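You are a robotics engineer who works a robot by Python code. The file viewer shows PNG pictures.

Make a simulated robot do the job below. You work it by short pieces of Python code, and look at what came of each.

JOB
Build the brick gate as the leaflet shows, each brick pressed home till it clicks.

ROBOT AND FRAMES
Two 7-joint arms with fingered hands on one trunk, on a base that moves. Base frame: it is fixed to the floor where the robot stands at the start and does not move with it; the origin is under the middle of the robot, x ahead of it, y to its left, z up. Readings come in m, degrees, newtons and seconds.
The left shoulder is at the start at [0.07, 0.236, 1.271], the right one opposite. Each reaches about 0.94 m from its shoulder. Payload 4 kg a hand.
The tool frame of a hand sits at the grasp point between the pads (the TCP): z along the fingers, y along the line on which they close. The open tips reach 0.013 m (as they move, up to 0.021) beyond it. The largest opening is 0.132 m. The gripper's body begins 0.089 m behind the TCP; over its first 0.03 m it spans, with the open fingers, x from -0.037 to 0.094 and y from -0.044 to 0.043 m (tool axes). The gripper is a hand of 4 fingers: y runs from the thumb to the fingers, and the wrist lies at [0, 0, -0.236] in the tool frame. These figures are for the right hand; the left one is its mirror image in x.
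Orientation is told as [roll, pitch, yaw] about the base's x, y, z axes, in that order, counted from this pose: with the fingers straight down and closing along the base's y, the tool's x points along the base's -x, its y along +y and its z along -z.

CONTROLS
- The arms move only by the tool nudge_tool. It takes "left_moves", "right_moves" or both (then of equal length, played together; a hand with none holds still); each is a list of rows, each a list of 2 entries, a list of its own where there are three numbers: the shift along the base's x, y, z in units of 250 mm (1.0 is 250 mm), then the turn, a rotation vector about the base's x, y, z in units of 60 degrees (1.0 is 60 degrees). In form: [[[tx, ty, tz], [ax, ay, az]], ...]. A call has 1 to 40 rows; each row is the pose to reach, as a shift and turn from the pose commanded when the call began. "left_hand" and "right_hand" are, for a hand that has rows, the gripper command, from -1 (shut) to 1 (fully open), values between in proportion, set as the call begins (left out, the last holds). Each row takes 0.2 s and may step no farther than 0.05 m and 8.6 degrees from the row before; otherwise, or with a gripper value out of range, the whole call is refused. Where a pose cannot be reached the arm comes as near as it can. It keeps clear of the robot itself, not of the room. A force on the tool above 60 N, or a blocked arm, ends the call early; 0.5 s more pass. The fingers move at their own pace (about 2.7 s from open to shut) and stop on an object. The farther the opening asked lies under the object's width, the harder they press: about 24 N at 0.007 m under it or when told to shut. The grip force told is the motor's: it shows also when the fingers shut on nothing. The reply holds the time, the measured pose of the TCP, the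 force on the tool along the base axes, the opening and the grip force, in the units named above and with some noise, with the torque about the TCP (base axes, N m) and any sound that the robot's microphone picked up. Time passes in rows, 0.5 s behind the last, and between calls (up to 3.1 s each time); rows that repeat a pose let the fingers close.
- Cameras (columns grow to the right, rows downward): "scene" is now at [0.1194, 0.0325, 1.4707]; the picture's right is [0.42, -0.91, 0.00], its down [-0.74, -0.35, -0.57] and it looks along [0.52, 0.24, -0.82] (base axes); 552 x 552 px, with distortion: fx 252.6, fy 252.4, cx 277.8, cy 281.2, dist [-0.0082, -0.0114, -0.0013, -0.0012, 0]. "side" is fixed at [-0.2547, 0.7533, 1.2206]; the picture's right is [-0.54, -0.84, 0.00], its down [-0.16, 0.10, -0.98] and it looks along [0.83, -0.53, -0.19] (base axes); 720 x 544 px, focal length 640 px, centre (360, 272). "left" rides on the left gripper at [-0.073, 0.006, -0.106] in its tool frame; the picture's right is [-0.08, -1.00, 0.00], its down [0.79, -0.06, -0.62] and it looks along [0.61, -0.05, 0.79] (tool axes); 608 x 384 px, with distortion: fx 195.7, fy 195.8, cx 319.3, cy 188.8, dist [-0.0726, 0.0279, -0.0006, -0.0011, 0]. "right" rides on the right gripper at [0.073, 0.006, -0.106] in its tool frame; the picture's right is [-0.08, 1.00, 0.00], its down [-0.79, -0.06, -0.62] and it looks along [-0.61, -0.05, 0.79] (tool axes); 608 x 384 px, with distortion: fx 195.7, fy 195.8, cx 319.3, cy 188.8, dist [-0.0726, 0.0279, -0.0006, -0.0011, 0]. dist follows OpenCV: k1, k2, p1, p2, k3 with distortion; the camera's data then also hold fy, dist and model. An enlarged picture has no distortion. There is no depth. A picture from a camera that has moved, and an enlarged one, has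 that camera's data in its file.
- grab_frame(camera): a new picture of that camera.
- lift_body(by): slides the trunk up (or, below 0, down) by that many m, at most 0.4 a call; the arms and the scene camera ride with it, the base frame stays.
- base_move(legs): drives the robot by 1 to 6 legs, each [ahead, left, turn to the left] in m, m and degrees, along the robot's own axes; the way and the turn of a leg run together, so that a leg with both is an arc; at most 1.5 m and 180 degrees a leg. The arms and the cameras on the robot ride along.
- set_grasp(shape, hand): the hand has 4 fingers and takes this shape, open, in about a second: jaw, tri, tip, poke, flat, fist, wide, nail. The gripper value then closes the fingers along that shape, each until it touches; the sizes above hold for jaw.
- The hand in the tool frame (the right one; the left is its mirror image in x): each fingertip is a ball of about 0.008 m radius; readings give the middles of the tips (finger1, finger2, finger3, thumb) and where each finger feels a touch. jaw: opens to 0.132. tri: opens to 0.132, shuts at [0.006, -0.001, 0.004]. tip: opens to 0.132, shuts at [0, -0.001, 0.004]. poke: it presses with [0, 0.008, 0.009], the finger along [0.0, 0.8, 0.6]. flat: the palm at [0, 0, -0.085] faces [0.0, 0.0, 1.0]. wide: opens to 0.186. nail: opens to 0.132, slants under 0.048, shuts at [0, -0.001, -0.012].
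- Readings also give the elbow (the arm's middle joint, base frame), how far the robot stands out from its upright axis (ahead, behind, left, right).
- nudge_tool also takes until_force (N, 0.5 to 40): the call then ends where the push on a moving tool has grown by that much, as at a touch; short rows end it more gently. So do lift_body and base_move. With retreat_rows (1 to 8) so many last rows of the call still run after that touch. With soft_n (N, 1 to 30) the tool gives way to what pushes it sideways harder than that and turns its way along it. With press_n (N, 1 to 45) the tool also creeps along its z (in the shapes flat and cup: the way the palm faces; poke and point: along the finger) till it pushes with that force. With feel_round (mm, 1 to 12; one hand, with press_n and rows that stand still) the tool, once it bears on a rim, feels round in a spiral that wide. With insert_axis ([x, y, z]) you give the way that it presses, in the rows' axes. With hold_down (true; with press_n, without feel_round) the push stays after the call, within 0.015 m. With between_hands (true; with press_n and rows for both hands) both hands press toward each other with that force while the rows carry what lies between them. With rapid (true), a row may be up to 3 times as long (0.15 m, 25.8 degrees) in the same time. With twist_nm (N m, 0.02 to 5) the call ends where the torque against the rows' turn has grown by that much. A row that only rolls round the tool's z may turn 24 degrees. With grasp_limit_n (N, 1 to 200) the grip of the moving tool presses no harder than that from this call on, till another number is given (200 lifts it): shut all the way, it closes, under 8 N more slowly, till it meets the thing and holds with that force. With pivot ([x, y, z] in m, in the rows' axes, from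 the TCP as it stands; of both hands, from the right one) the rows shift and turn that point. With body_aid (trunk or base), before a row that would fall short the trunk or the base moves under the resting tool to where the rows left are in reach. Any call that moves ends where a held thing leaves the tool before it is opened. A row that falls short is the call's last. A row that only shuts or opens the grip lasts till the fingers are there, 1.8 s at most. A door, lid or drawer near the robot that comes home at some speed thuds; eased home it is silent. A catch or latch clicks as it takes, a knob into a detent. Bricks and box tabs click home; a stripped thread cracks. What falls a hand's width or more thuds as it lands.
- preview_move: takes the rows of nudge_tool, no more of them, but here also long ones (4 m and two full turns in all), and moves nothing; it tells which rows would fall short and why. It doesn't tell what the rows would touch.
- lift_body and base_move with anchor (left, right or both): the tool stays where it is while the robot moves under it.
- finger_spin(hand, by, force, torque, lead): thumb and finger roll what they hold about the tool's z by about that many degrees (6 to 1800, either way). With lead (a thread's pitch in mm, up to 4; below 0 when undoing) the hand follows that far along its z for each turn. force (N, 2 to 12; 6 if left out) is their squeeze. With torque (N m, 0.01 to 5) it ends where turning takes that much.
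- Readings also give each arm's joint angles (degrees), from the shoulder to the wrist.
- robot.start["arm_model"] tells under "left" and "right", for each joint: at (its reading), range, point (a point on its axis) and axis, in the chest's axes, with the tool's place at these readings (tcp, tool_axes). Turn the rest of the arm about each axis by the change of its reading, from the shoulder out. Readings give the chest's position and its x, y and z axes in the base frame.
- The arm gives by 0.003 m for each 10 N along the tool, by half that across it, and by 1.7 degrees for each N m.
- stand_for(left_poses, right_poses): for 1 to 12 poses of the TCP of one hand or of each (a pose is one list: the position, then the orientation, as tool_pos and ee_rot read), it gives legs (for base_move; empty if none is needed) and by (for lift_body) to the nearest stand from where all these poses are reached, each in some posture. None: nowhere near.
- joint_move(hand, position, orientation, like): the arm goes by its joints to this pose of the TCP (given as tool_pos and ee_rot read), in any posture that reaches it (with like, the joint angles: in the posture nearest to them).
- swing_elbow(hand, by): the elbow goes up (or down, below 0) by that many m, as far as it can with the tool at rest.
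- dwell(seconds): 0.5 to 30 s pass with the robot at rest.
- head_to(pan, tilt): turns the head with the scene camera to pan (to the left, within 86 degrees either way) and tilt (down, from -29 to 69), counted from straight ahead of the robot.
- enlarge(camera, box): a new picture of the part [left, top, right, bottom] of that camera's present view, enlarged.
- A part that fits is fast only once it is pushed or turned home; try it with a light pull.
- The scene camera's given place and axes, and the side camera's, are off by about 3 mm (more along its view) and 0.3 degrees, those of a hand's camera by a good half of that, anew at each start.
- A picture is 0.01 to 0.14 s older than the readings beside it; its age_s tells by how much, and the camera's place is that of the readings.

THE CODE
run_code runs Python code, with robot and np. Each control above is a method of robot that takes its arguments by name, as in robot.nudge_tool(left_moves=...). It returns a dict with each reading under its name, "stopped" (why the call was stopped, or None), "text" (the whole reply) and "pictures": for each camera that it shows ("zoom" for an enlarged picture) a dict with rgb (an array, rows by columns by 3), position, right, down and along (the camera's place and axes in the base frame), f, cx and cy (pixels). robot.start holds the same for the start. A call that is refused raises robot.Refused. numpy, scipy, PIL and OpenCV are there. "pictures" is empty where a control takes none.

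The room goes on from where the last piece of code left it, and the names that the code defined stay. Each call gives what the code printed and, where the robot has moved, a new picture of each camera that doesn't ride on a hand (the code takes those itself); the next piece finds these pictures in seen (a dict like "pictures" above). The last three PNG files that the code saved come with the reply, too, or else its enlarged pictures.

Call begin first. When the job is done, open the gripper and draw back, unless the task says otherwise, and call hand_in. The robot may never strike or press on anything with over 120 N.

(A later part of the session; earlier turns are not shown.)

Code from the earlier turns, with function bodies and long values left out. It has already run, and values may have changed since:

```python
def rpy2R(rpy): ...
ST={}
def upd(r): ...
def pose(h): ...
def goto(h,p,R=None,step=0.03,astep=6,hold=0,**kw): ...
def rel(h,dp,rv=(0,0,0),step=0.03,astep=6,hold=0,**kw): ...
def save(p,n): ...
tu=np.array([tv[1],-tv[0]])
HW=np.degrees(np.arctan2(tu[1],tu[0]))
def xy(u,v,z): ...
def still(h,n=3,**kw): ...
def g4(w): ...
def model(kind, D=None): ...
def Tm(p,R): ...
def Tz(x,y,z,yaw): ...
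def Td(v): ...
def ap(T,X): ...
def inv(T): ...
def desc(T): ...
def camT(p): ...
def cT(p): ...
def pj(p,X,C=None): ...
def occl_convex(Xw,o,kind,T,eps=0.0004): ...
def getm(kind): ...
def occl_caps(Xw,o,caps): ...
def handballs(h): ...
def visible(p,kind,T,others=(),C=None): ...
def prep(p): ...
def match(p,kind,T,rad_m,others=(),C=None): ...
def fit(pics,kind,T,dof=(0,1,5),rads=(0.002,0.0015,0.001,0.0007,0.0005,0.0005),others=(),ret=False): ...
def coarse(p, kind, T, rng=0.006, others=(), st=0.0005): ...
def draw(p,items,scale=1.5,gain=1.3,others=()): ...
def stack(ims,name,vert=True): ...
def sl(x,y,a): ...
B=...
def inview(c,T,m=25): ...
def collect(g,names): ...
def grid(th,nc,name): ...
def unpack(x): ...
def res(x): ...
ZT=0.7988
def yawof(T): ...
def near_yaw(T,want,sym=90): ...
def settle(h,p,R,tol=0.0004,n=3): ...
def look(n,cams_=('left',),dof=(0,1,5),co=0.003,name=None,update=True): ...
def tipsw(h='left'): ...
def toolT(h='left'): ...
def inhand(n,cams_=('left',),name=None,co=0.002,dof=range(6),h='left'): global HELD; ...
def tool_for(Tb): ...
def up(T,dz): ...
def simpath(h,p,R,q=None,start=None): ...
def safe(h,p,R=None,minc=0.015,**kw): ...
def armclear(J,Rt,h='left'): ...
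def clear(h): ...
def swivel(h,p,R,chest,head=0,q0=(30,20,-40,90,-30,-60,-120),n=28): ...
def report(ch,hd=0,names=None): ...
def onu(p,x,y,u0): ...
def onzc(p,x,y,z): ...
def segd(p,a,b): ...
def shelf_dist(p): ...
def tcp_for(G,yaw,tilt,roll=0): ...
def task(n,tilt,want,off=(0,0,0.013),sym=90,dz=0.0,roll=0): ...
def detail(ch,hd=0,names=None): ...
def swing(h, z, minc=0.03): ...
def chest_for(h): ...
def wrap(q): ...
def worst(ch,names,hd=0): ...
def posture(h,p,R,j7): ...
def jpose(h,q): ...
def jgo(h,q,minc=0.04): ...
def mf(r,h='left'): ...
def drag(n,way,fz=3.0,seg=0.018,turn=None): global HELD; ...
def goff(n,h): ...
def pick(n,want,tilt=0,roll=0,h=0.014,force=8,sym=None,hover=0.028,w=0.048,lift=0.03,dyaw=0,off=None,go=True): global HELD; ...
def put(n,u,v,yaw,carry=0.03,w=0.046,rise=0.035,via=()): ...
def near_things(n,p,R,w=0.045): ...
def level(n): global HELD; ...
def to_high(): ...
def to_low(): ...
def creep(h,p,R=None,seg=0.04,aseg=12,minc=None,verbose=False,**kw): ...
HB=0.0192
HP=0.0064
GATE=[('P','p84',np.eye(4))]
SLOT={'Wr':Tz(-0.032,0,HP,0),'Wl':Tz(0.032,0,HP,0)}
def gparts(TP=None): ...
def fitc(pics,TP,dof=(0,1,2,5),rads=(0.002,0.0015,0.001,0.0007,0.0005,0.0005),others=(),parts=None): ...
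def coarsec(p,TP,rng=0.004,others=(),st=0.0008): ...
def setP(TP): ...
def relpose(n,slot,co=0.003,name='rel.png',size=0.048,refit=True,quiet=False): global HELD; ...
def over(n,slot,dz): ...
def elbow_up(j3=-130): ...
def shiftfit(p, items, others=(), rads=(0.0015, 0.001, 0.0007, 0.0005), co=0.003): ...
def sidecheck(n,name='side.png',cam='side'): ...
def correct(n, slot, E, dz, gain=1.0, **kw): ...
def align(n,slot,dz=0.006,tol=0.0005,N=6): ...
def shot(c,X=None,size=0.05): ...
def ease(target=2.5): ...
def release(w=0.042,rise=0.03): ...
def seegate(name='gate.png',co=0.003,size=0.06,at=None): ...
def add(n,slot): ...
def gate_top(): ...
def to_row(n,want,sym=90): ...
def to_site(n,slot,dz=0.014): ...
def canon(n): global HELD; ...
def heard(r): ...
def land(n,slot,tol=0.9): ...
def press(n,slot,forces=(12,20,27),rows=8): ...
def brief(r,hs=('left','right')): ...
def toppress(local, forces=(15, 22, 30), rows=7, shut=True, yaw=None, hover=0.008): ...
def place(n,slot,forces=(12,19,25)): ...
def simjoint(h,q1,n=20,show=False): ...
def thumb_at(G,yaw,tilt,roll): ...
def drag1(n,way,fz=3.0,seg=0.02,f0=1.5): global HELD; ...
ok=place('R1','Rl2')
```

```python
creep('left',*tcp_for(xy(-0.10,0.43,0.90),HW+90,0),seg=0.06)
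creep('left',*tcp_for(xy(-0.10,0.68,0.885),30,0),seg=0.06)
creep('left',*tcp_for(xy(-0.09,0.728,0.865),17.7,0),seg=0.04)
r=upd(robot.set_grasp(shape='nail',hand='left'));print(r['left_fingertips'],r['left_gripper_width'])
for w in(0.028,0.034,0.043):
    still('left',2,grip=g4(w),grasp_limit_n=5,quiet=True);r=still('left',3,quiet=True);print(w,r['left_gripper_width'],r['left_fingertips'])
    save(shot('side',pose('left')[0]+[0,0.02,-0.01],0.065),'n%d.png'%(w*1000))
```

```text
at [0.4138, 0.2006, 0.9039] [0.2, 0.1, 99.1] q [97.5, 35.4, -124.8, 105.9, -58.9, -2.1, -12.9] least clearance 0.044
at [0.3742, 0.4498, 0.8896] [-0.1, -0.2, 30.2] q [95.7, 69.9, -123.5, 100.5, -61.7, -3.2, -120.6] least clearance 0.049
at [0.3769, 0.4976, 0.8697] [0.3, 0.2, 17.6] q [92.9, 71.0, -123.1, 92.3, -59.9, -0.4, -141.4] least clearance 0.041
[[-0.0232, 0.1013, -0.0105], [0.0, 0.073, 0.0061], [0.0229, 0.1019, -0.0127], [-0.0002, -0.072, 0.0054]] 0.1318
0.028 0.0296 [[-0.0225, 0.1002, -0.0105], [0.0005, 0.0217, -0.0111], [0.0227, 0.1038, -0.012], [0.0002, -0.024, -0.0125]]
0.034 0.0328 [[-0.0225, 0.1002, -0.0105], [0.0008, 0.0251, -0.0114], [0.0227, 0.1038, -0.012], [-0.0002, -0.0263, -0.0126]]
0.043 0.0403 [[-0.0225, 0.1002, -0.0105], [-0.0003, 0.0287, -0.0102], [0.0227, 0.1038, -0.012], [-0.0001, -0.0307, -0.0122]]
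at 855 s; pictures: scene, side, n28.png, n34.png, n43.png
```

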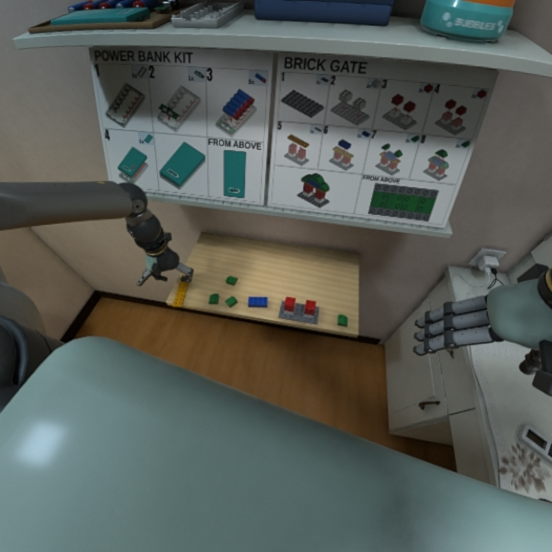

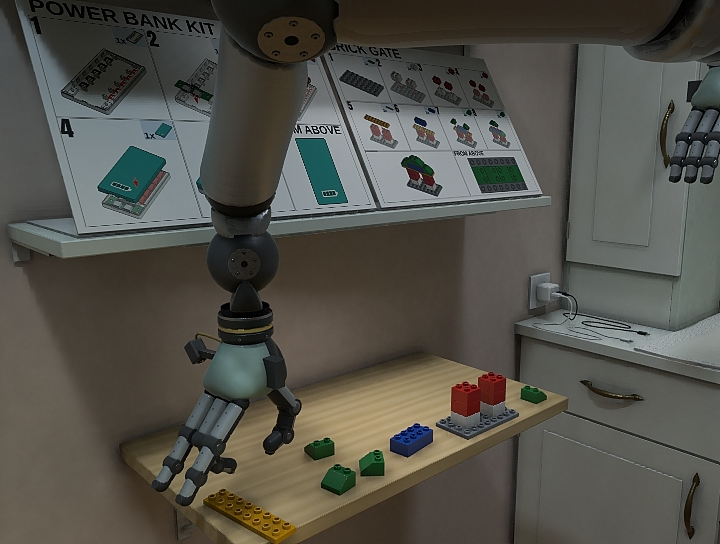

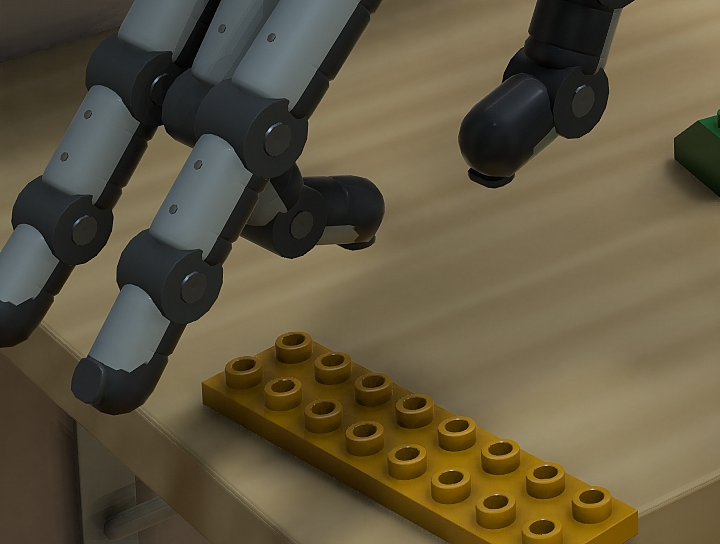

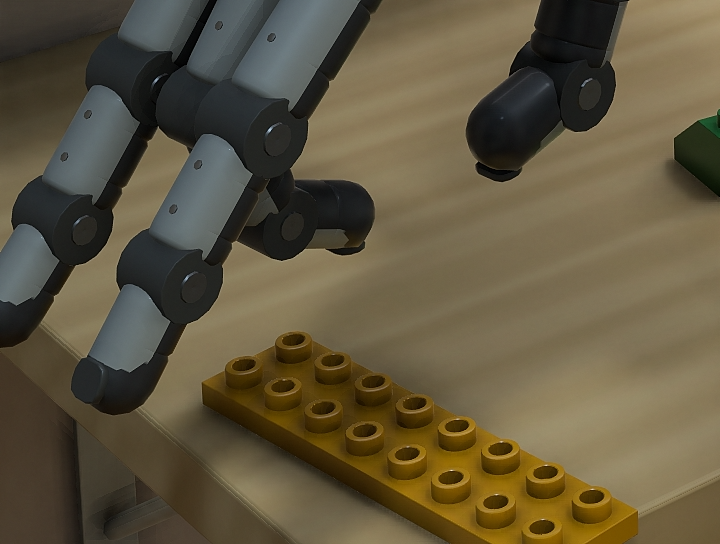

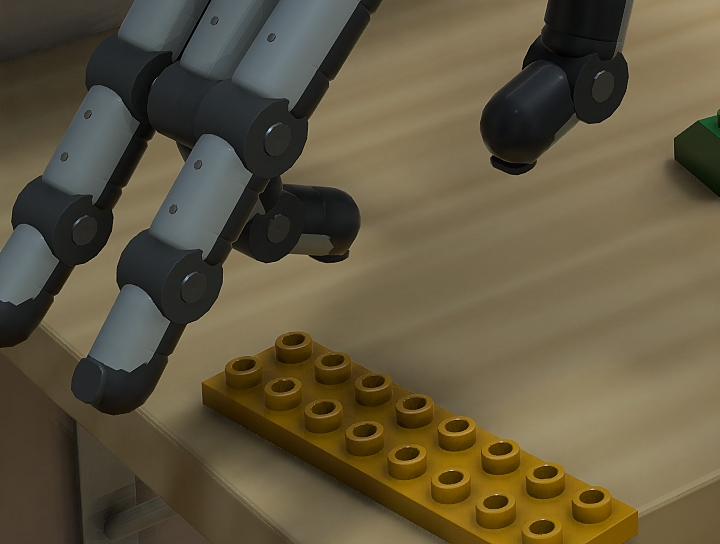

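```python
still('left',2,grip=g4(0.045),quiet=True);r=still('left',2,quiet=True);print(r['left_gripper_width'],r['left_fingertips'])
elbow_up(-138)
def nail_at(T,z): 
    R=rpy2R([0,0,yawof(T)]);return ap(T,[0,0,z])-R@np.array([0,0,-0.002]),R
T=B['Y'][1];print(simpath('left',*nail_at(T,0)))
creep('left',*nail_at(T,0.02),verbose=True);still('left',1,quiet=True)
T,ps=look('Y',dof=(0,1,2,5),name='a.png')
goto('left',*nail_at(T,0.006),step=0.003,until_force=3,quiet=True);still('left',1,quiet=True)
T,ps=look('Y',dof=(0,1,2,5),name='a.png');print(ap(inv(T),tipsw())*1000,clear('left'))
save(shot('side',T[:3,3]+[0,0.0,0.01],0.065),'side.png')
```

```text
0.0428 [[-0.0225, 0.1002, -0.0105], [-0.0003, 0.0311, -0.0114], [0.0227, 0.1038, -0.012], [-0.0002, -0.0318, -0.0133]]
elbow up: clearance 0.041 -> 0.04 least 0.04
  q [102.6, 68.2, -137.4, 93.3, -54.3, 2.5, -138.3] {'arm': np.float64(0.041)} None False
(np.float64(0.028), np.float64(0.028), array([  90.2239,   60.9543, -137.8096,   82.8855,  -42.7284,    5.5011, -138.2707]))
   [91.7, 67.6, -128.6, 88.6, -52.5, 1.3, -141.0] [0.154, 0.5494, 1.3287] 0.032
   [86.8, 65.5, -125.9, 85.2, -51.4, 1.6, -141.6] [0.1681, 0.5412, 1.3102] 0.023
at [0.3867, 0.5022, 0.8184] [0.2, 0.2, 17.7] q [86.8, 65.5, -125.9, 85.2, -51.4, 1.6, -141.6] least clearance 0.023
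Y seen [386.62 502.22 799.25   0.     0.    17.7 ] moved [ 1.1 -0.5 -0.5] (461, 0.24)
Y seen [386.15 503.03 798.85   0.     0.    17.79] moved [-0.5  0.8 -0.4] (465, 0.29)
[[ 21.4558 100.6983  16.1216]
 [ -0.845   31.6288  16.8578]
 [-23.7333 104.3606  17.7919]
 [ -1.0332 -31.2772  18.5386]] {'arm': np.float64(0.025)}
at 861 s; pictures: scene, side, a.png, side.png
```

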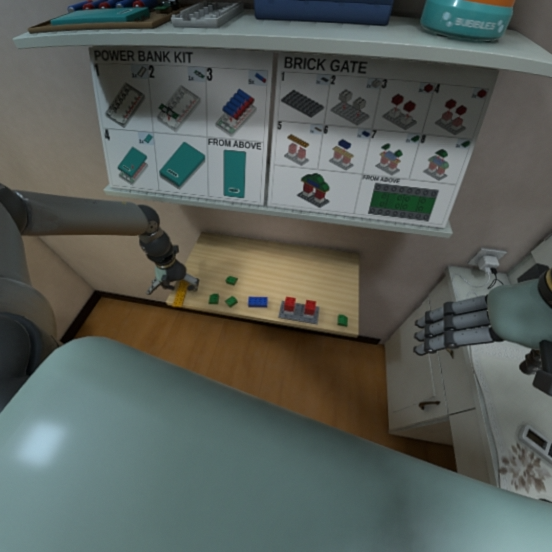

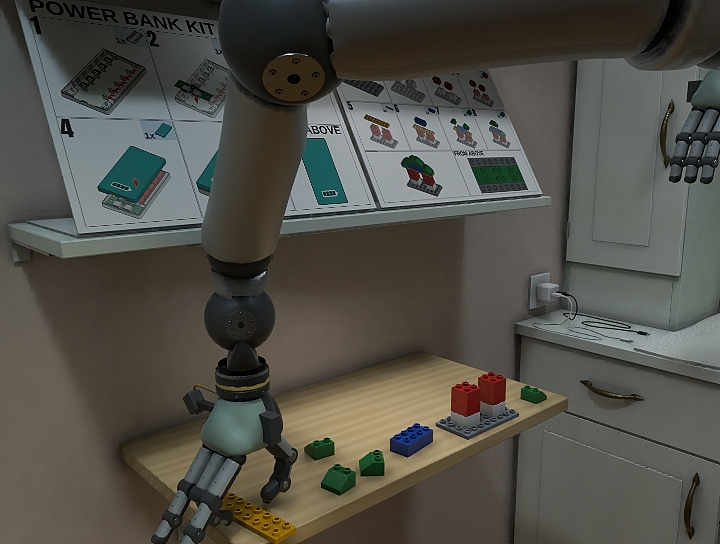

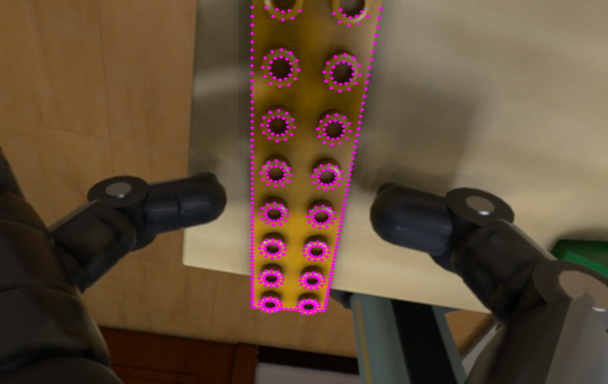

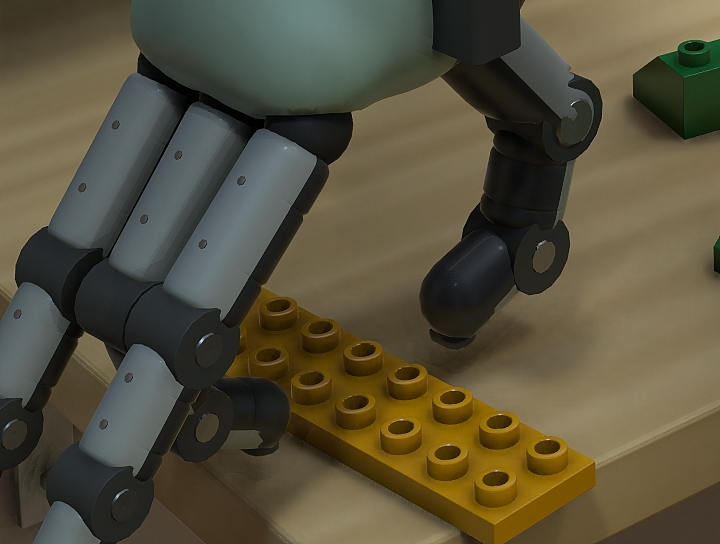

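```python
r=rel('left',np.r_[0.0008*T[:2,0],-0.012],step=0.001,until_force=2.5)
r=still('left',5,press_n=3);print(ap(inv(T),tipsw())*1000)
r=still('left',14,grip=-1,grasp_limit_n=5,press_n=3);print(r['left_fingertips'],ap(inv(T),tipsw())*1000)
HELD=inv(toolT())@T
T,ps=inhand('Y',name='a.png')
save(shot('side',T[:3,3]+[0,0.0,0.01],0.06),'side.png')
```

```text
touch at [0.3849, 0.5022, 0.7971] []
left pos [0.3849, 0.5021, 0.7971] rot [0.4, 0.4, 17.7] F [-0.9, 0.5, 3.6] T [0.08, 0.04, -0.01] w 0.0432 gf 0.0 elbow [0.174, 0.5359, 1.2969]
t 864.7 stopped None ['left_mean force: [-0.55, 0.14, 2.39]', 'left_touch: [-, [-0.0007, 0.0257, -0.0024], -, -]', 'right_mean force: [0.12, 0.05, -0.41]', "left joints allow a turn about the tool's z of: [30.0, -330.0]"]
[[ 21.2548  99.5818   9.2924]
 [ -1.5458  29.5105   9.9614]
 [-23.928  103.2387  11.133 ]
 [ -1.2288 -32.4011  11.3264]]
left pos [0.3849, 0.502, 0.795] rot [0.2, 0.3, 17.7] F [0.3, -0.4, 3.8] T [0.01, 0.02, -0.01] w 0.0266 gf 4.9 elbow [0.174, 0.5359, 1.2969]
t 867.9 stopped None ['left_mean force: [-0.06, -0.27, 2.58]', 'left_touch: [-, [-0.0003, 0.014, -0.0093], -, [0.0006, -0.0177, -0.0096]]', 'right_mean force: [0.01, -0.13, 0.16]', "left joints allow a turn about the tool's z of: [30.0, -330.0]"]
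[[-0.0229, 0.0836, 0.0015], [0.0002, 0.0197, -0.0109], [0.0236, 0.0819, 0.0022], [-0.0001, -0.0244, -0.0129]] [[ 21.5153  82.9666  -5.1776]
 [ -1.6161  19.0582   7.1201]
 [-24.9902  81.3385  -5.64  ]
 [ -1.3724 -25.0489   8.9645]]
Y world [385.99 501.25 799.55   0.06   0.13  17.78] in hand [-0.3  -1.65  3.56 -0.09 -0.1   0.02] (426, 0.28)
at 868 s; pictures: scene, side, a.png, side.png
```

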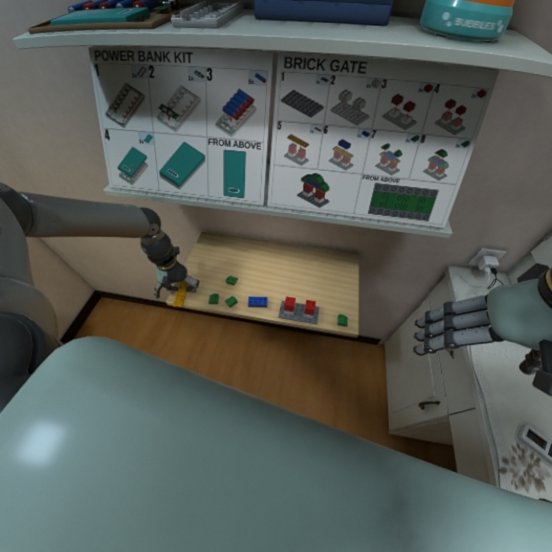

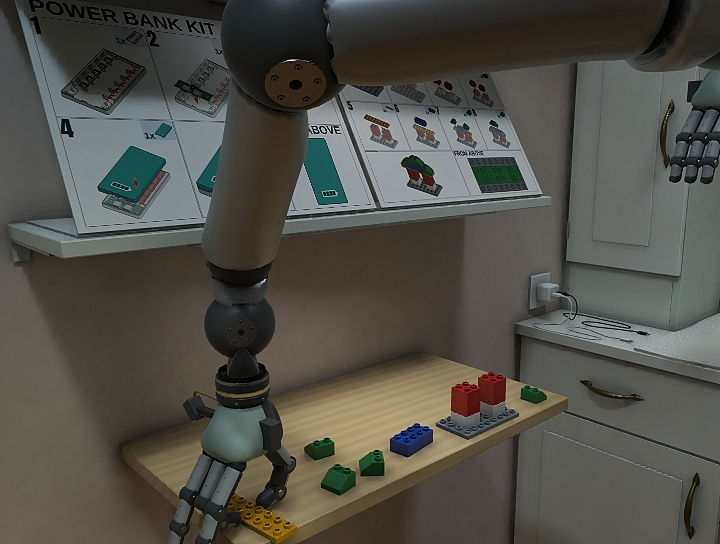

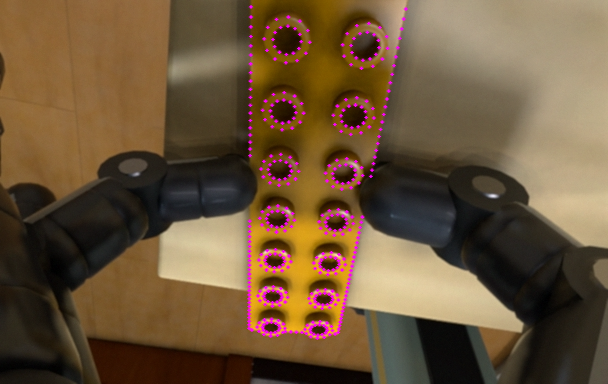

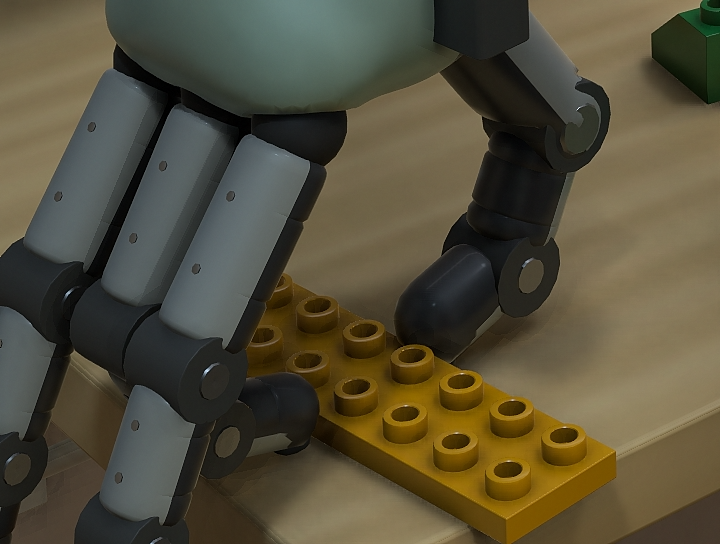

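```python
r=rel('left',[0,0,0.013],step=0.004,hold=2);T,ps=inhand('Y',name='a.png')
r=still('left',8);T,ps=inhand('Y',name='a.png')
save(shot('side',T[:3,3]+[0,0.0,0.01],0.06),'side.png')
```

```text
left pos [0.3874, 0.5019, 0.8069] rot [0.2, 0.3, 17.7] F [-0.3, -0.2, 0.1] T [-0.02, -0.06, 0.02] w 0.0245 gf 4.8 elbow [0.1721, 0.535, 1.3026]
t 869.2 stopped None ['left_mean force: [-0.04, 0.05, -0.19]', 'left_touch: [-, [-0.0004, 0.0146, -0.0047], -, [-0.0006, -0.0177, -0.0053]]', 'right_mean force: [-0.03, -0.07, -0.25]', "left joints allow a turn about the tool's z of: [30.0, -320.0]"]
Y world [387.19 500.75 807.57  -1.49   0.09  17.68] in hand [-0.26 -1.88  0.17 -1.75 -0.08 -0.02] (420, 0.24)
left pos [0.3875, 0.5018, 0.8068] rot [0.2, 0.3, 17.7] F [0.7, -0.8, -0.6] T [0.02, 0.02, 0.02] w 0.0245 gf 4.6 elbow [0.1721, 0.535, 1.3026]
t 870.9 stopped None ['left_mean force: [0.23, 0.09, -0.07]', 'left_touch: [-, [0.0002, 0.0134, -0.0042], -, [-0.0001, -0.0187, -0.005]]', 'right_mean force: [-0.01, 0.08, -0.03]', "left joints allow a turn about the tool's z of: [30.0, -320.0]"]
Y world [387.22 500.68 807.41  -1.43   0.08  17.65] in hand [-0.21 -1.86  0.2  -1.68 -0.1  -0.03] (421, 0.25)
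at 871 s; pictures: scene, side, a.png, side.png
```

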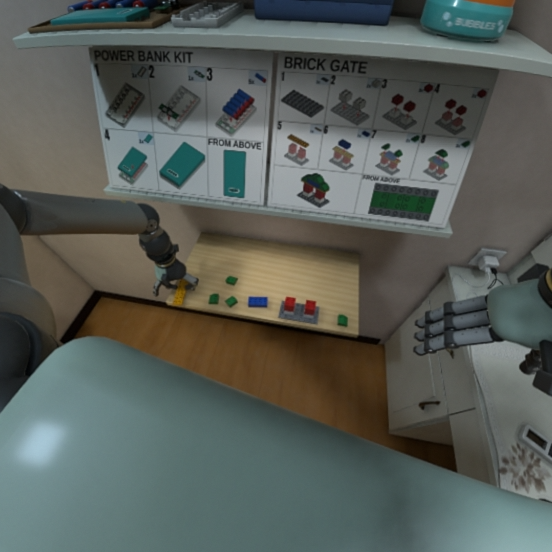

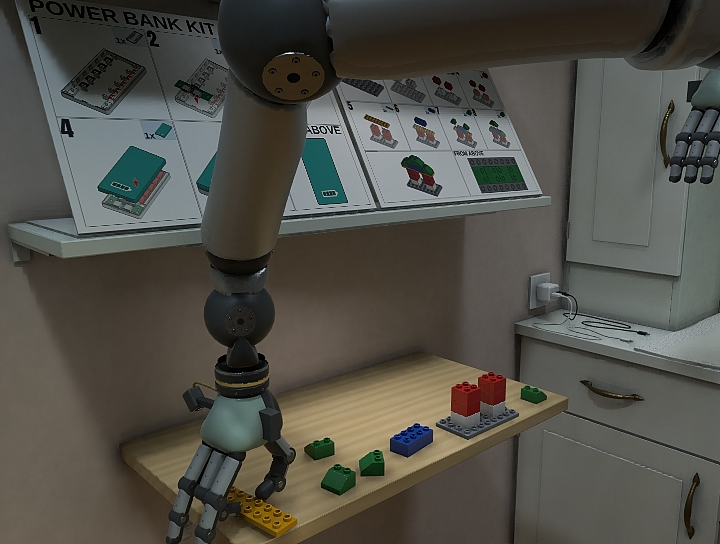

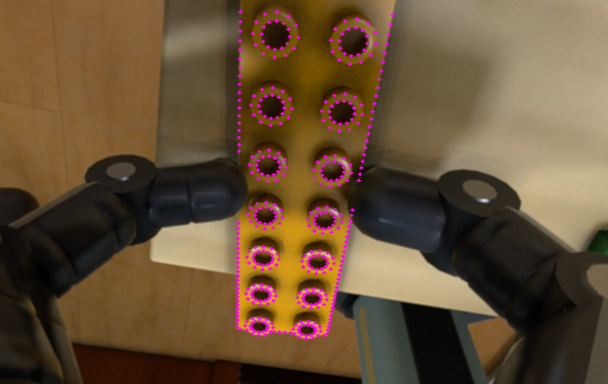

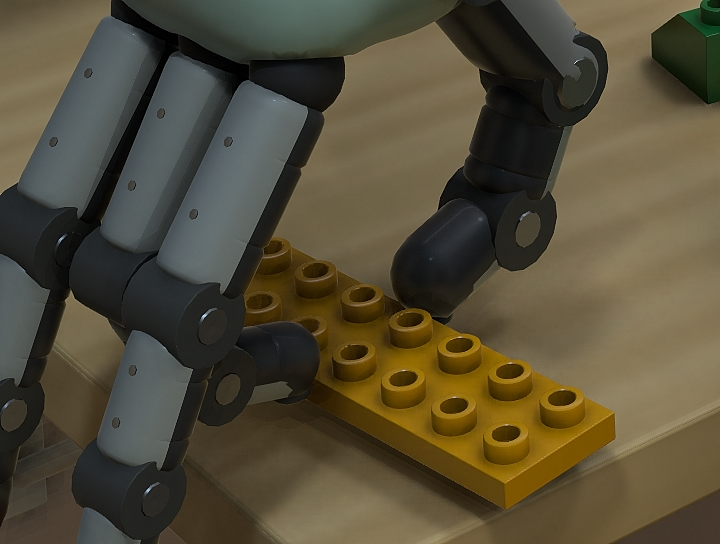

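```python
r=upd(robot.dwell(seconds=4));T,ps=inhand('Y',name='a.png')
rel('left',np.r_[-0.008*tu,0.028],step=0.006,quiet=True)
creep('left',*tool_for(Tz(*xy(-0.092,0.69,ZT+0.04),HW+90)),aseg=15);still('left',2,quiet=True)
T,ps=inhand('Y',name='a.png');print(ST['left_gripper_width'],ST['left_gripper_force'])
```

```text
Y world [387.15 500.64 807.35  -1.52   0.14  17.66] in hand [-0.28 -1.88  0.14 -1.77 -0.04 -0.02] (423, 0.27)
at [0.3777, 0.4596, 0.8382] [1.5, 0.1, 98.8] q [78.9, 67.0, -110.7, 90.9, -60.3, -3.9, -57.7] least clearance 0.026
Y world [381.8  462.39 839.22  -0.35   0.28  98.76] in hand [-0.37 -1.92 -0.03 -1.92  0.19 -0.04] (418, 0.32)
0.0245 4.7
at 883 s; pictures: scene, side, a.png
```

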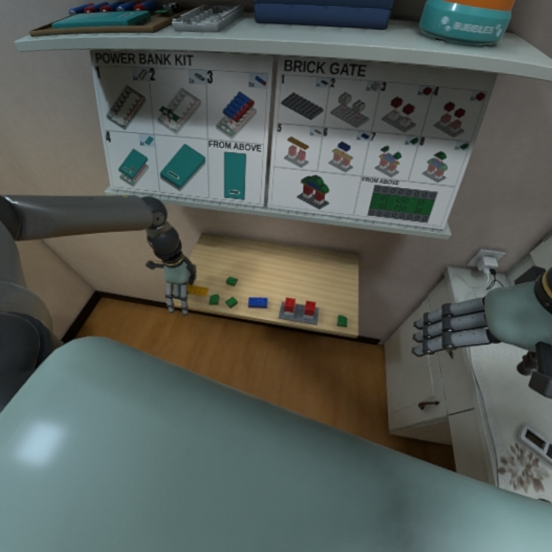

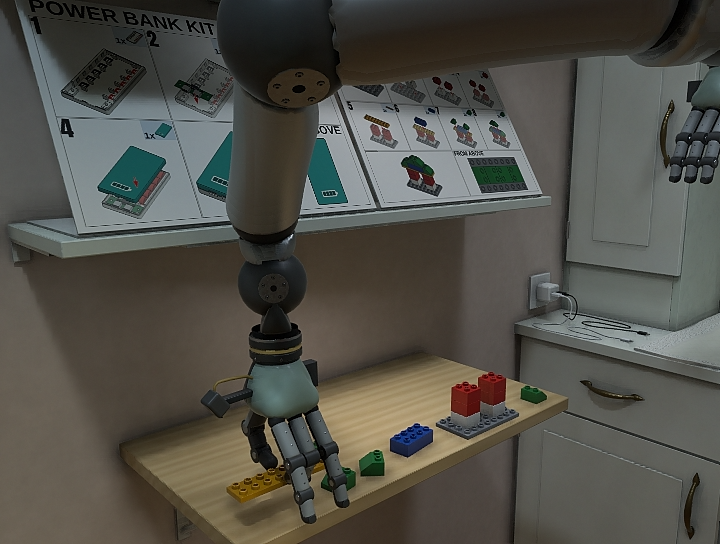

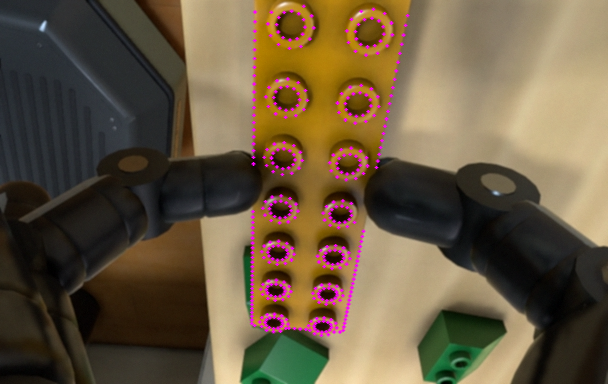

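```python
creep('left',*tool_for(Tz(*xy(-0.095,0.56,ZT+0.06),HW+90)),seg=0.05)
creep('left',*tool_for(Tz(*xy(-0.095,0.47,ZT+0.085),HW+90)),seg=0.05)
creep('left',*over('Y','Y',0.02),seg=0.05);elbow_up();creep('left',*over('Y','Y',0.014));still('left',2,quiet=True)
relpose0=relpose
def relpose(n,slot,co=0.003,name='rel.png',size=None,**kw):
    return relpose0(n,slot,co=co,name=name,size=size or {'p82':0.07,'b42':0.058}.get(B[n][0],0.052),**kw)
T,ps=inhand('Y')
E,p=relpose('Y','Y',co=0.005);s=sidecheck('Y')
```

```text
at [0.3961, 0.3335, 0.8575] [1.8, -0.5, 98.7] q [80.4, 55.6, -108.3, 99.7, -66.2, -8.6, -38.2] least clearance 0.024
at [0.411, 0.2426, 0.8837] [1.8, -0.3, 98.7] q [82.1, 44.8, -105.6, 101.3, -71.1, -8.2, -25.5] least clearance 0.033
at [0.4402, 0.096, 0.8842] [2.1, -0.4, 98.9] q [81.9, 21.8, -104.3, 88.8, -73.3, -5.3, -14.2] least clearance 0.029
elbow up: clearance 0.029 -> 0.032 least 0.029
  q [98.6, 14.4, -130.3, 93.5, -51.6, 8.1, -3.0] {'arm': np.float64(0.033)} None False
at [0.4405, 0.0928, 0.8786] [1.7, -0.2, 98.8] q [95.8, 14.6, -128.6, 92.0, -53.0, 5.9, -4.3] least clearance 0.034
Y world [442.57  93.59 878.95   0.05  -0.32  98.78] in hand [-0.35 -1.85 -0.02 -1.58 -0.03 -0.04] (415, 0.24)
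brick from its place [-0.74 -1.07 15.59  0.14 -0.46  0.08] hand [-0.24 -1.86  0.08 -1.49 -0.17 -0.  ] (495, 0.27) plate [441.4   94.27 799.46  98.74] (177, 0.21)
side view: gate shift [1.15 0.55]  brick against gate (right, down) [-0.08 -0.05]
at 895 s; pictures: scene, side, rel.png, side.png
```

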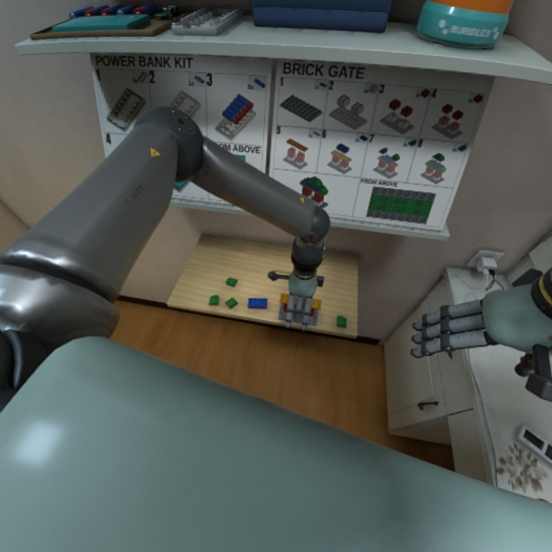

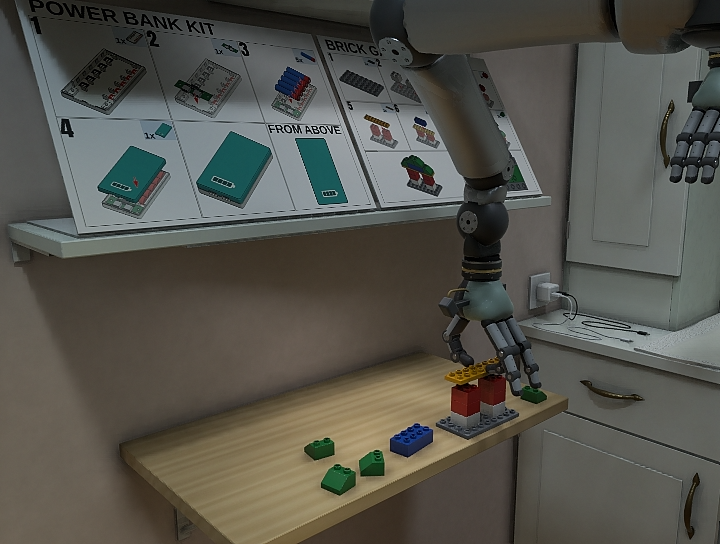

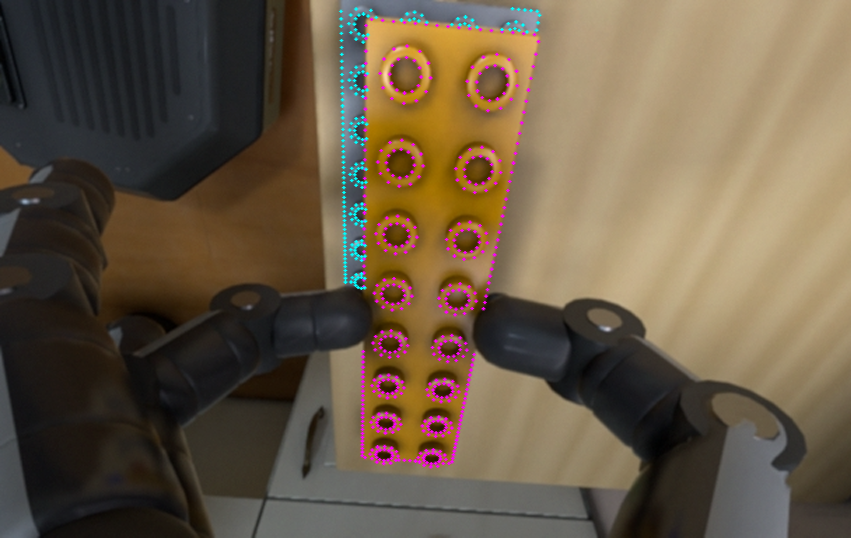

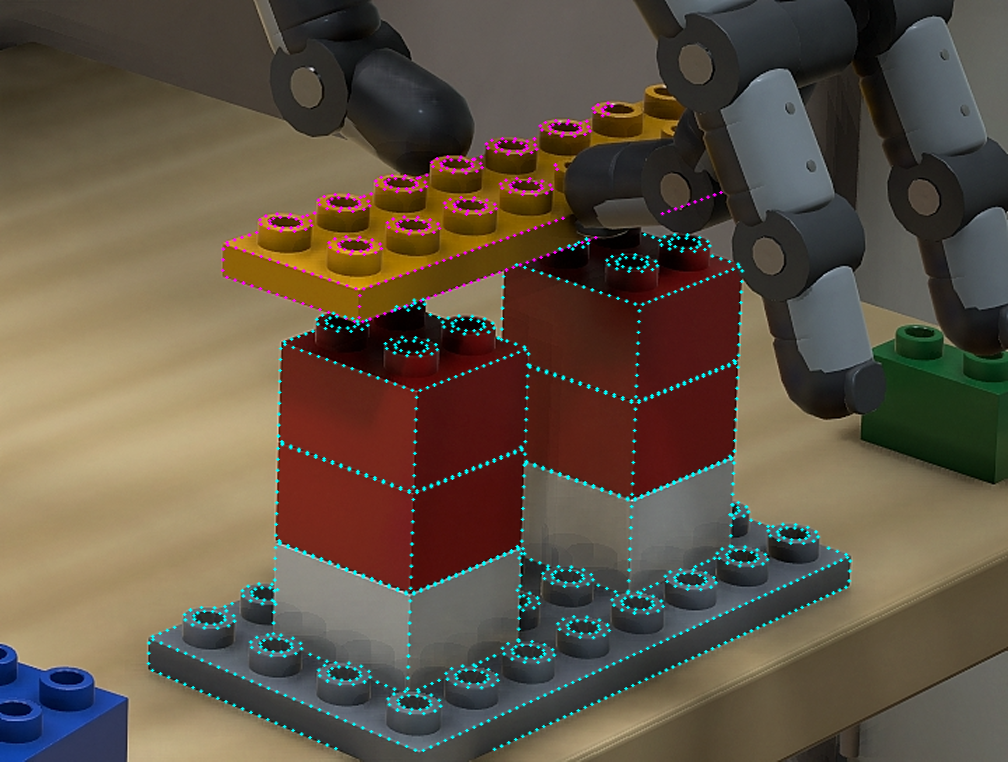

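```python
E=align('Y','Y',dz=0.0065);s=sidecheck('Y')
r=rel('left',[0,0,-0.008],step=0.0007,until_force=3,quiet=True);E,p=relpose('Y','Y',co=0.0016);s=sidecheck('Y')
```

```text
brick from its place [-0.76 -1.06 15.53  0.18 -0.45  0.09] hand [-0.25 -1.85  0.06 -1.45 -0.16 -0.  ] (493, 0.27) plate [441.4   94.28 799.5   98.73] (177, 0.21)
brick from its place [ 0.31  0.33  5.74  0.06 -0.01  0.03] hand [-0.18 -1.83  0.19 -1.5  -0.19 -0.02] (493, 0.28) plate [441.25  95.08 800.71  98.82] (209, 0.3)
side view: gate shift [1.57 1.52]  brick against gate (right, down) [-0.11 -0.28]
touch at [0.4375, 0.0941, 0.8664] []
brick from its place [ 0.25  0.26  3.66 -0.1  -0.03  0.03] hand [-0.19 -1.75  0.17 -1.68 -0.15 -0.04] (496, 0.29) plate [441.1   93.48 798.9   98.77] (232, 0.26)
side view: gate shift [0.53 0.21]  brick against gate (right, down) [-0.09 -0.08]
at 898 s; pictures: scene, side, rel.png, side.png
```

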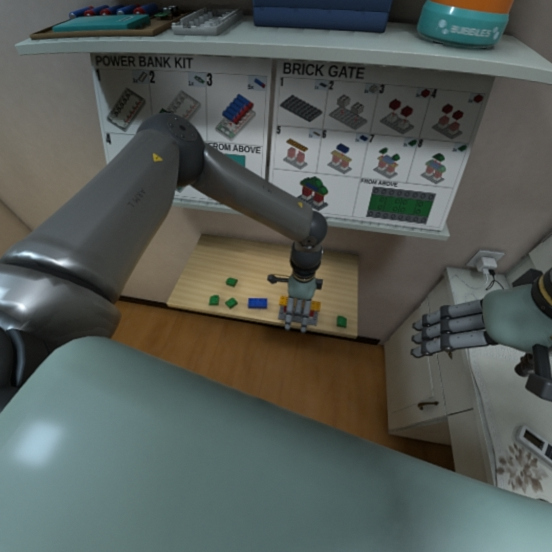

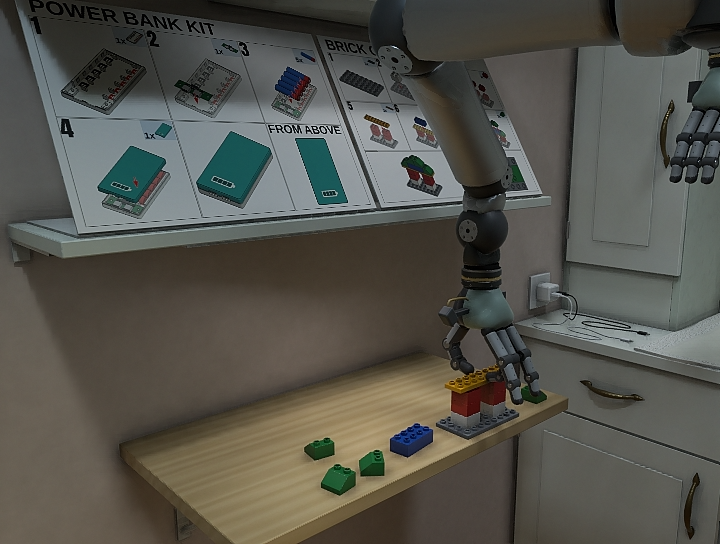

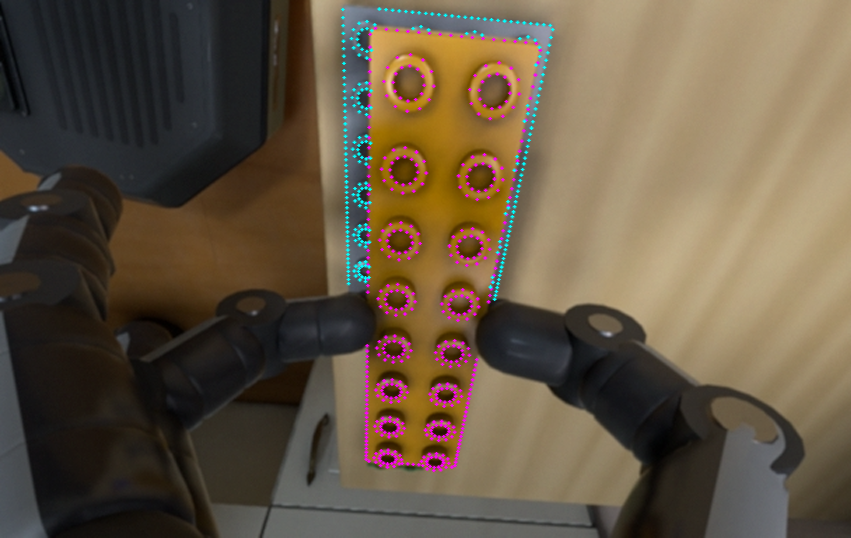

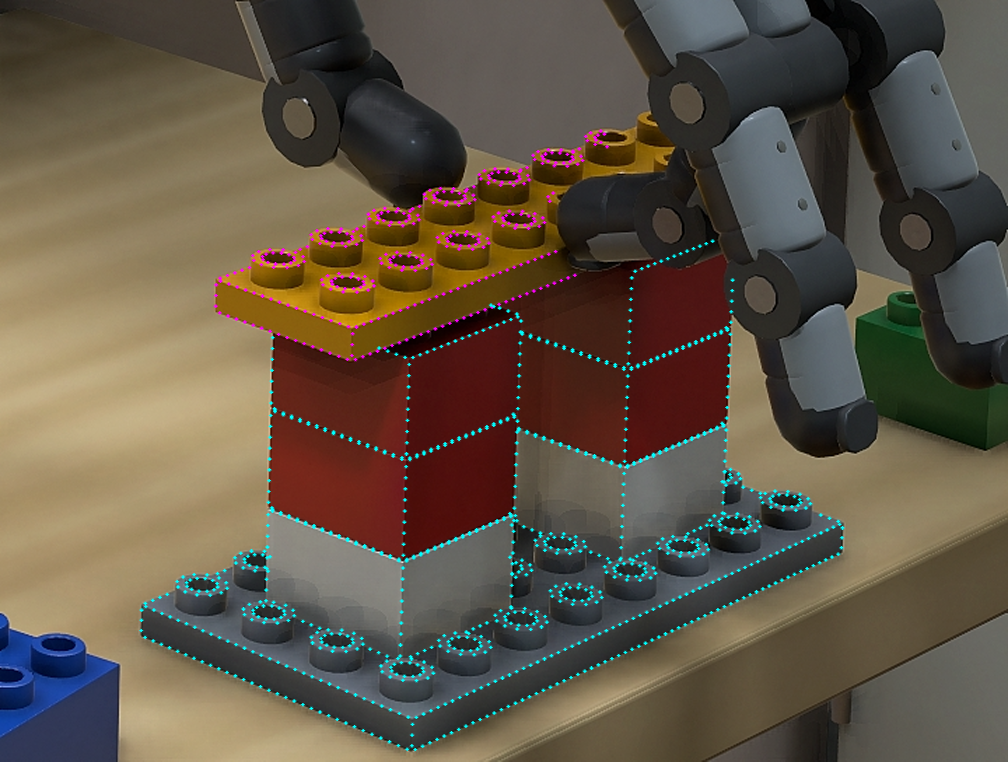

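```python
r=still('left',5,press_n=4);E,p=relpose('Y','Y',co=0.0016)
r=still('left',2,grip=g4(0.045),quiet=True);r=still('left',2,quiet=True);print(r['left_gripper_width'],mf(r),heard(r))
r=rel('left',[0,0,0.035],step=0.004,hold=1)
def check_on(n,slot,name='rel.png',size=0.07):
    k=B[n][0];TP=B['P'][1];TP=Tz(*TP[:3,3],yawof(TP));Th=B[n][1]
    p=shot('left',Th[:3,3],size)
    Th=coarse(p,k,Th,0.004,st=0.001);d=Th[:3,3]-B[n][1][:3,3];Th,q=fit([p],k,Th,dof=range(6),rads=(0.0015,0.001,0.0007,0.0005,0.0005))
    TP=coarsec(p,TP,0.004,[(k,Th)]);TP,q2=fitc([p],TP,others=[(k,Th)],rads=(0.0015,0.001,0.0007,0.0005,0.0005));setP(TP);B[n]=(k,Th)
    print(n,'from its place',desc(inv(TP@SLOT[slot])@Th),q,q2);save(draw(p,[(k,Th)]+gparts(),1.3),name)
check_on('Y','Y');s=sidecheck('Y')
```

```text
left pos [0.4375, 0.0941, 0.8661] rot [1.6, 0.2, 98.8] F [0.3, 0.4, 4.2] T [-0.02, 0.0, 0.04] w 0.025 gf 5.3 elbow [0.3447, 0.2982, 1.3547]
t 898.8 stopped None ['left_mean force: [0.2, 0.37, 3.36]', 'left_touch: [-, [-0.0002, 0.014, -0.0037], -, [-0.0002, -0.0188, -0.0056]]', 'right_mean force: [0.12, -0.13, -0.01]', "left joints allow a turn about the tool's z of: [170.0, -190.0]"]
brick from its place [ 0.23  0.27  3.64 -0.08 -0.02  0.04] hand [-0.18 -1.68  0.45 -1.59 -0.18 -0.04] (496, 0.29) plate [441.09  93.46 798.86  98.77] (233, 0.26)
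0.0476 [-0.18 -0.17  0.14] []
left pos [0.4374, 0.0935, 0.901] rot [1.6, 0.2, 98.8] F [-0.5, -0.9, 0.5] T [0.02, -0.05, -0.03] w 0.0476 gf 0.0 elbow [0.3385, 0.3104, 1.376]
t 903.8 stopped None ["left joints allow a turn about the tool's z of: [180.0, -190.0]"]
Y from its place [ 0.31  0.23  4.04 -0.28  0.03  0.08] (498, 0.26) (317, 0.22)
side view: gate shift [ 0.85 -1.04]  brick against gate (right, down) [-0.01  0.28]
at 904 s; pictures: scene, side, rel.png, side.png
```

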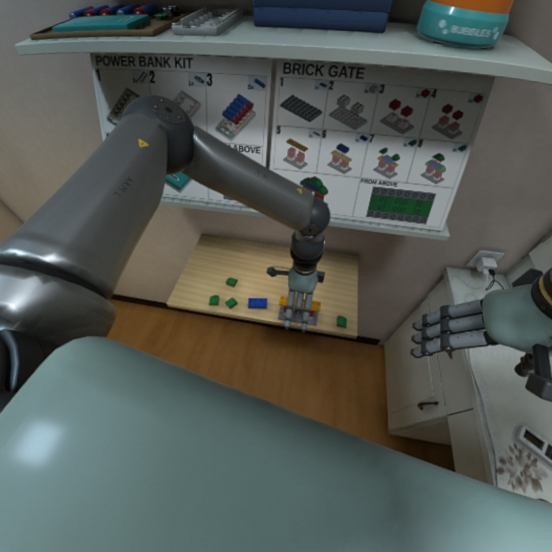

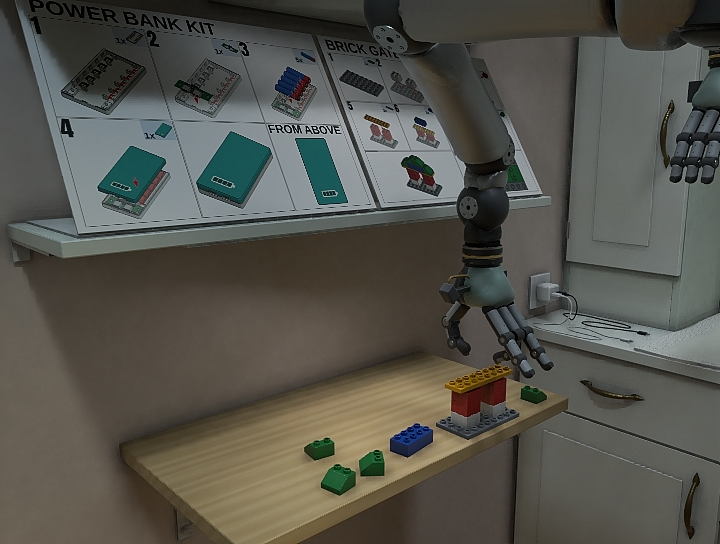

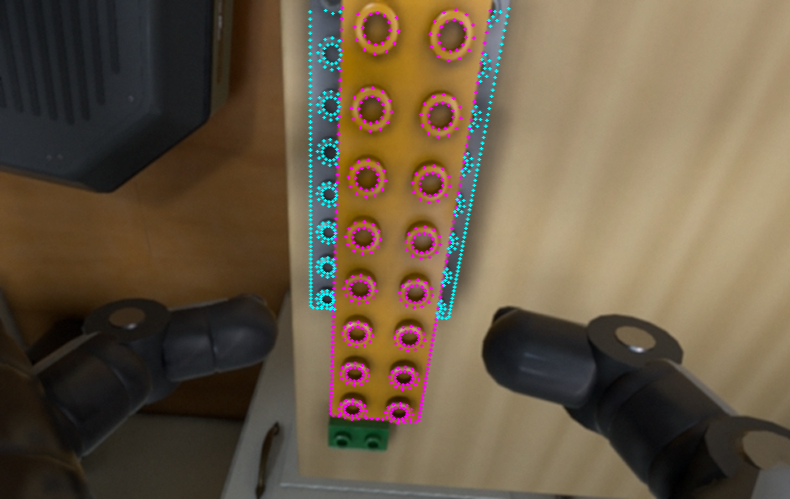

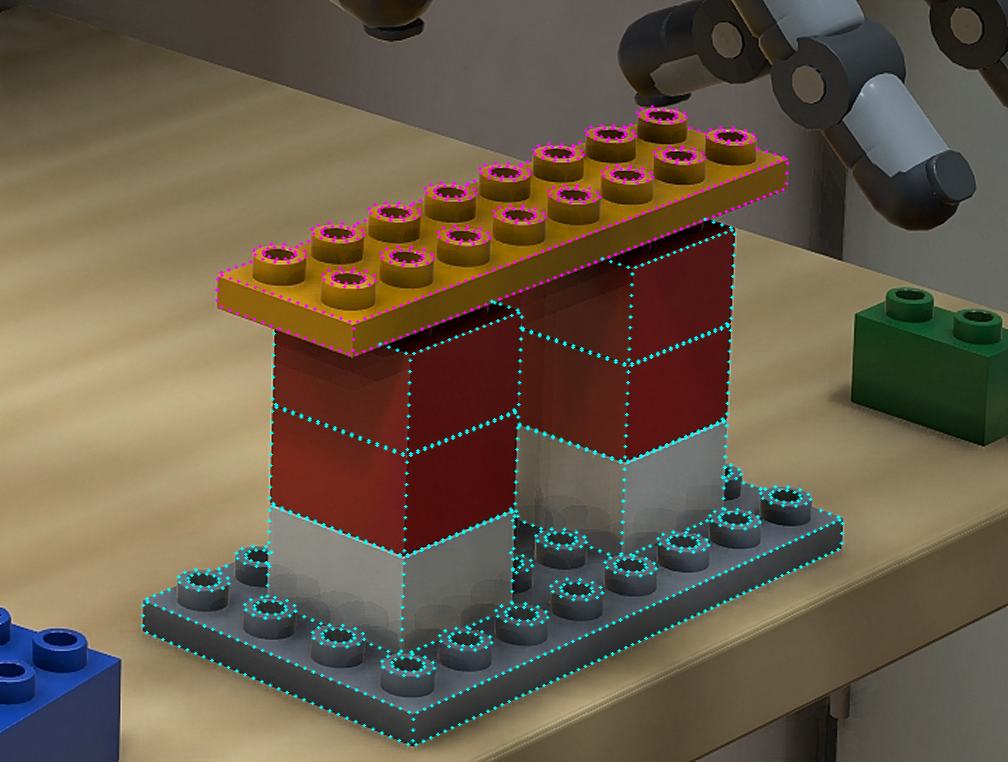

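```python
rel('left',[0,0,0.012],quiet=True)
r=upd(robot.set_grasp(shape='tip',hand='left'))
GATE.append(('Y','p82',up(SLOT['Y'],0.0037)))
ok=toppress(np.array([0,0,2*HP+3*HB+0.004+0.0037]),forces=(15,24,32,40));print(ok)
GATE.pop();B['Y']=('p82',B['P'][1]@SLOT['Y'])
still('left',2,grip=g4(0.045),quiet=True);check_on('Y','Y');s=sidecheck('Y','side2.png')
```

```text
shut 0.0 [[-0.0228, 0.0878, -0.0017], [0.0001, 0.0032, 0.0055], [0.0235, 0.0853, 0.0009], [-0.0003, -0.0086, 0.0031]]
at [0.4393, 0.0934, 0.8965] [0.3, -0.1, 98.8] q [97.5, 16.0, -127.1, 95.0, -54.6, 4.4, -3.2] least clearance 0.041
gate [441.02  93.81 799.57  98.83] [-0.0901  0.3181] (576, 0.36)
touch at [0.4398, 0.0915, 0.8928] []
tips [[-2.2, 4.8, 9.6], [-1.8, -7.0, 12.0]]
press 15 [0.3, 1.5, 14.7] [-0.02, -0.04, -0.01] [0.4421, 0.0912, 0.8879] [] []
press 24 [-0.8, 2.4, 24.1] [-0.09, -0.04, -0.03] [0.4434, 0.0917, 0.888] [] []
press 32 [-0.9, 4.5, 31.8] [-0.05, -0.09, 0.03] [0.4425, 0.0916, 0.8878] [] []
press 40 [-0.8, 6.5, 39.1] [-0.05, -0.12, -0.02] [0.4453, 0.0931, 0.8855] ['heard: click'] []
eased to 7.86
['heard: click']
Y from its place [ 0.2   0.15  0.29 -0.19 -0.1   0.1 ] (500, 0.26) (347, 0.23)
side view: gate shift [0.97 0.54]  brick against gate (right, down) [-0.03 -0.01]
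at 935 s; pictures: scene, side, side.png, rel.png, side2.png
```

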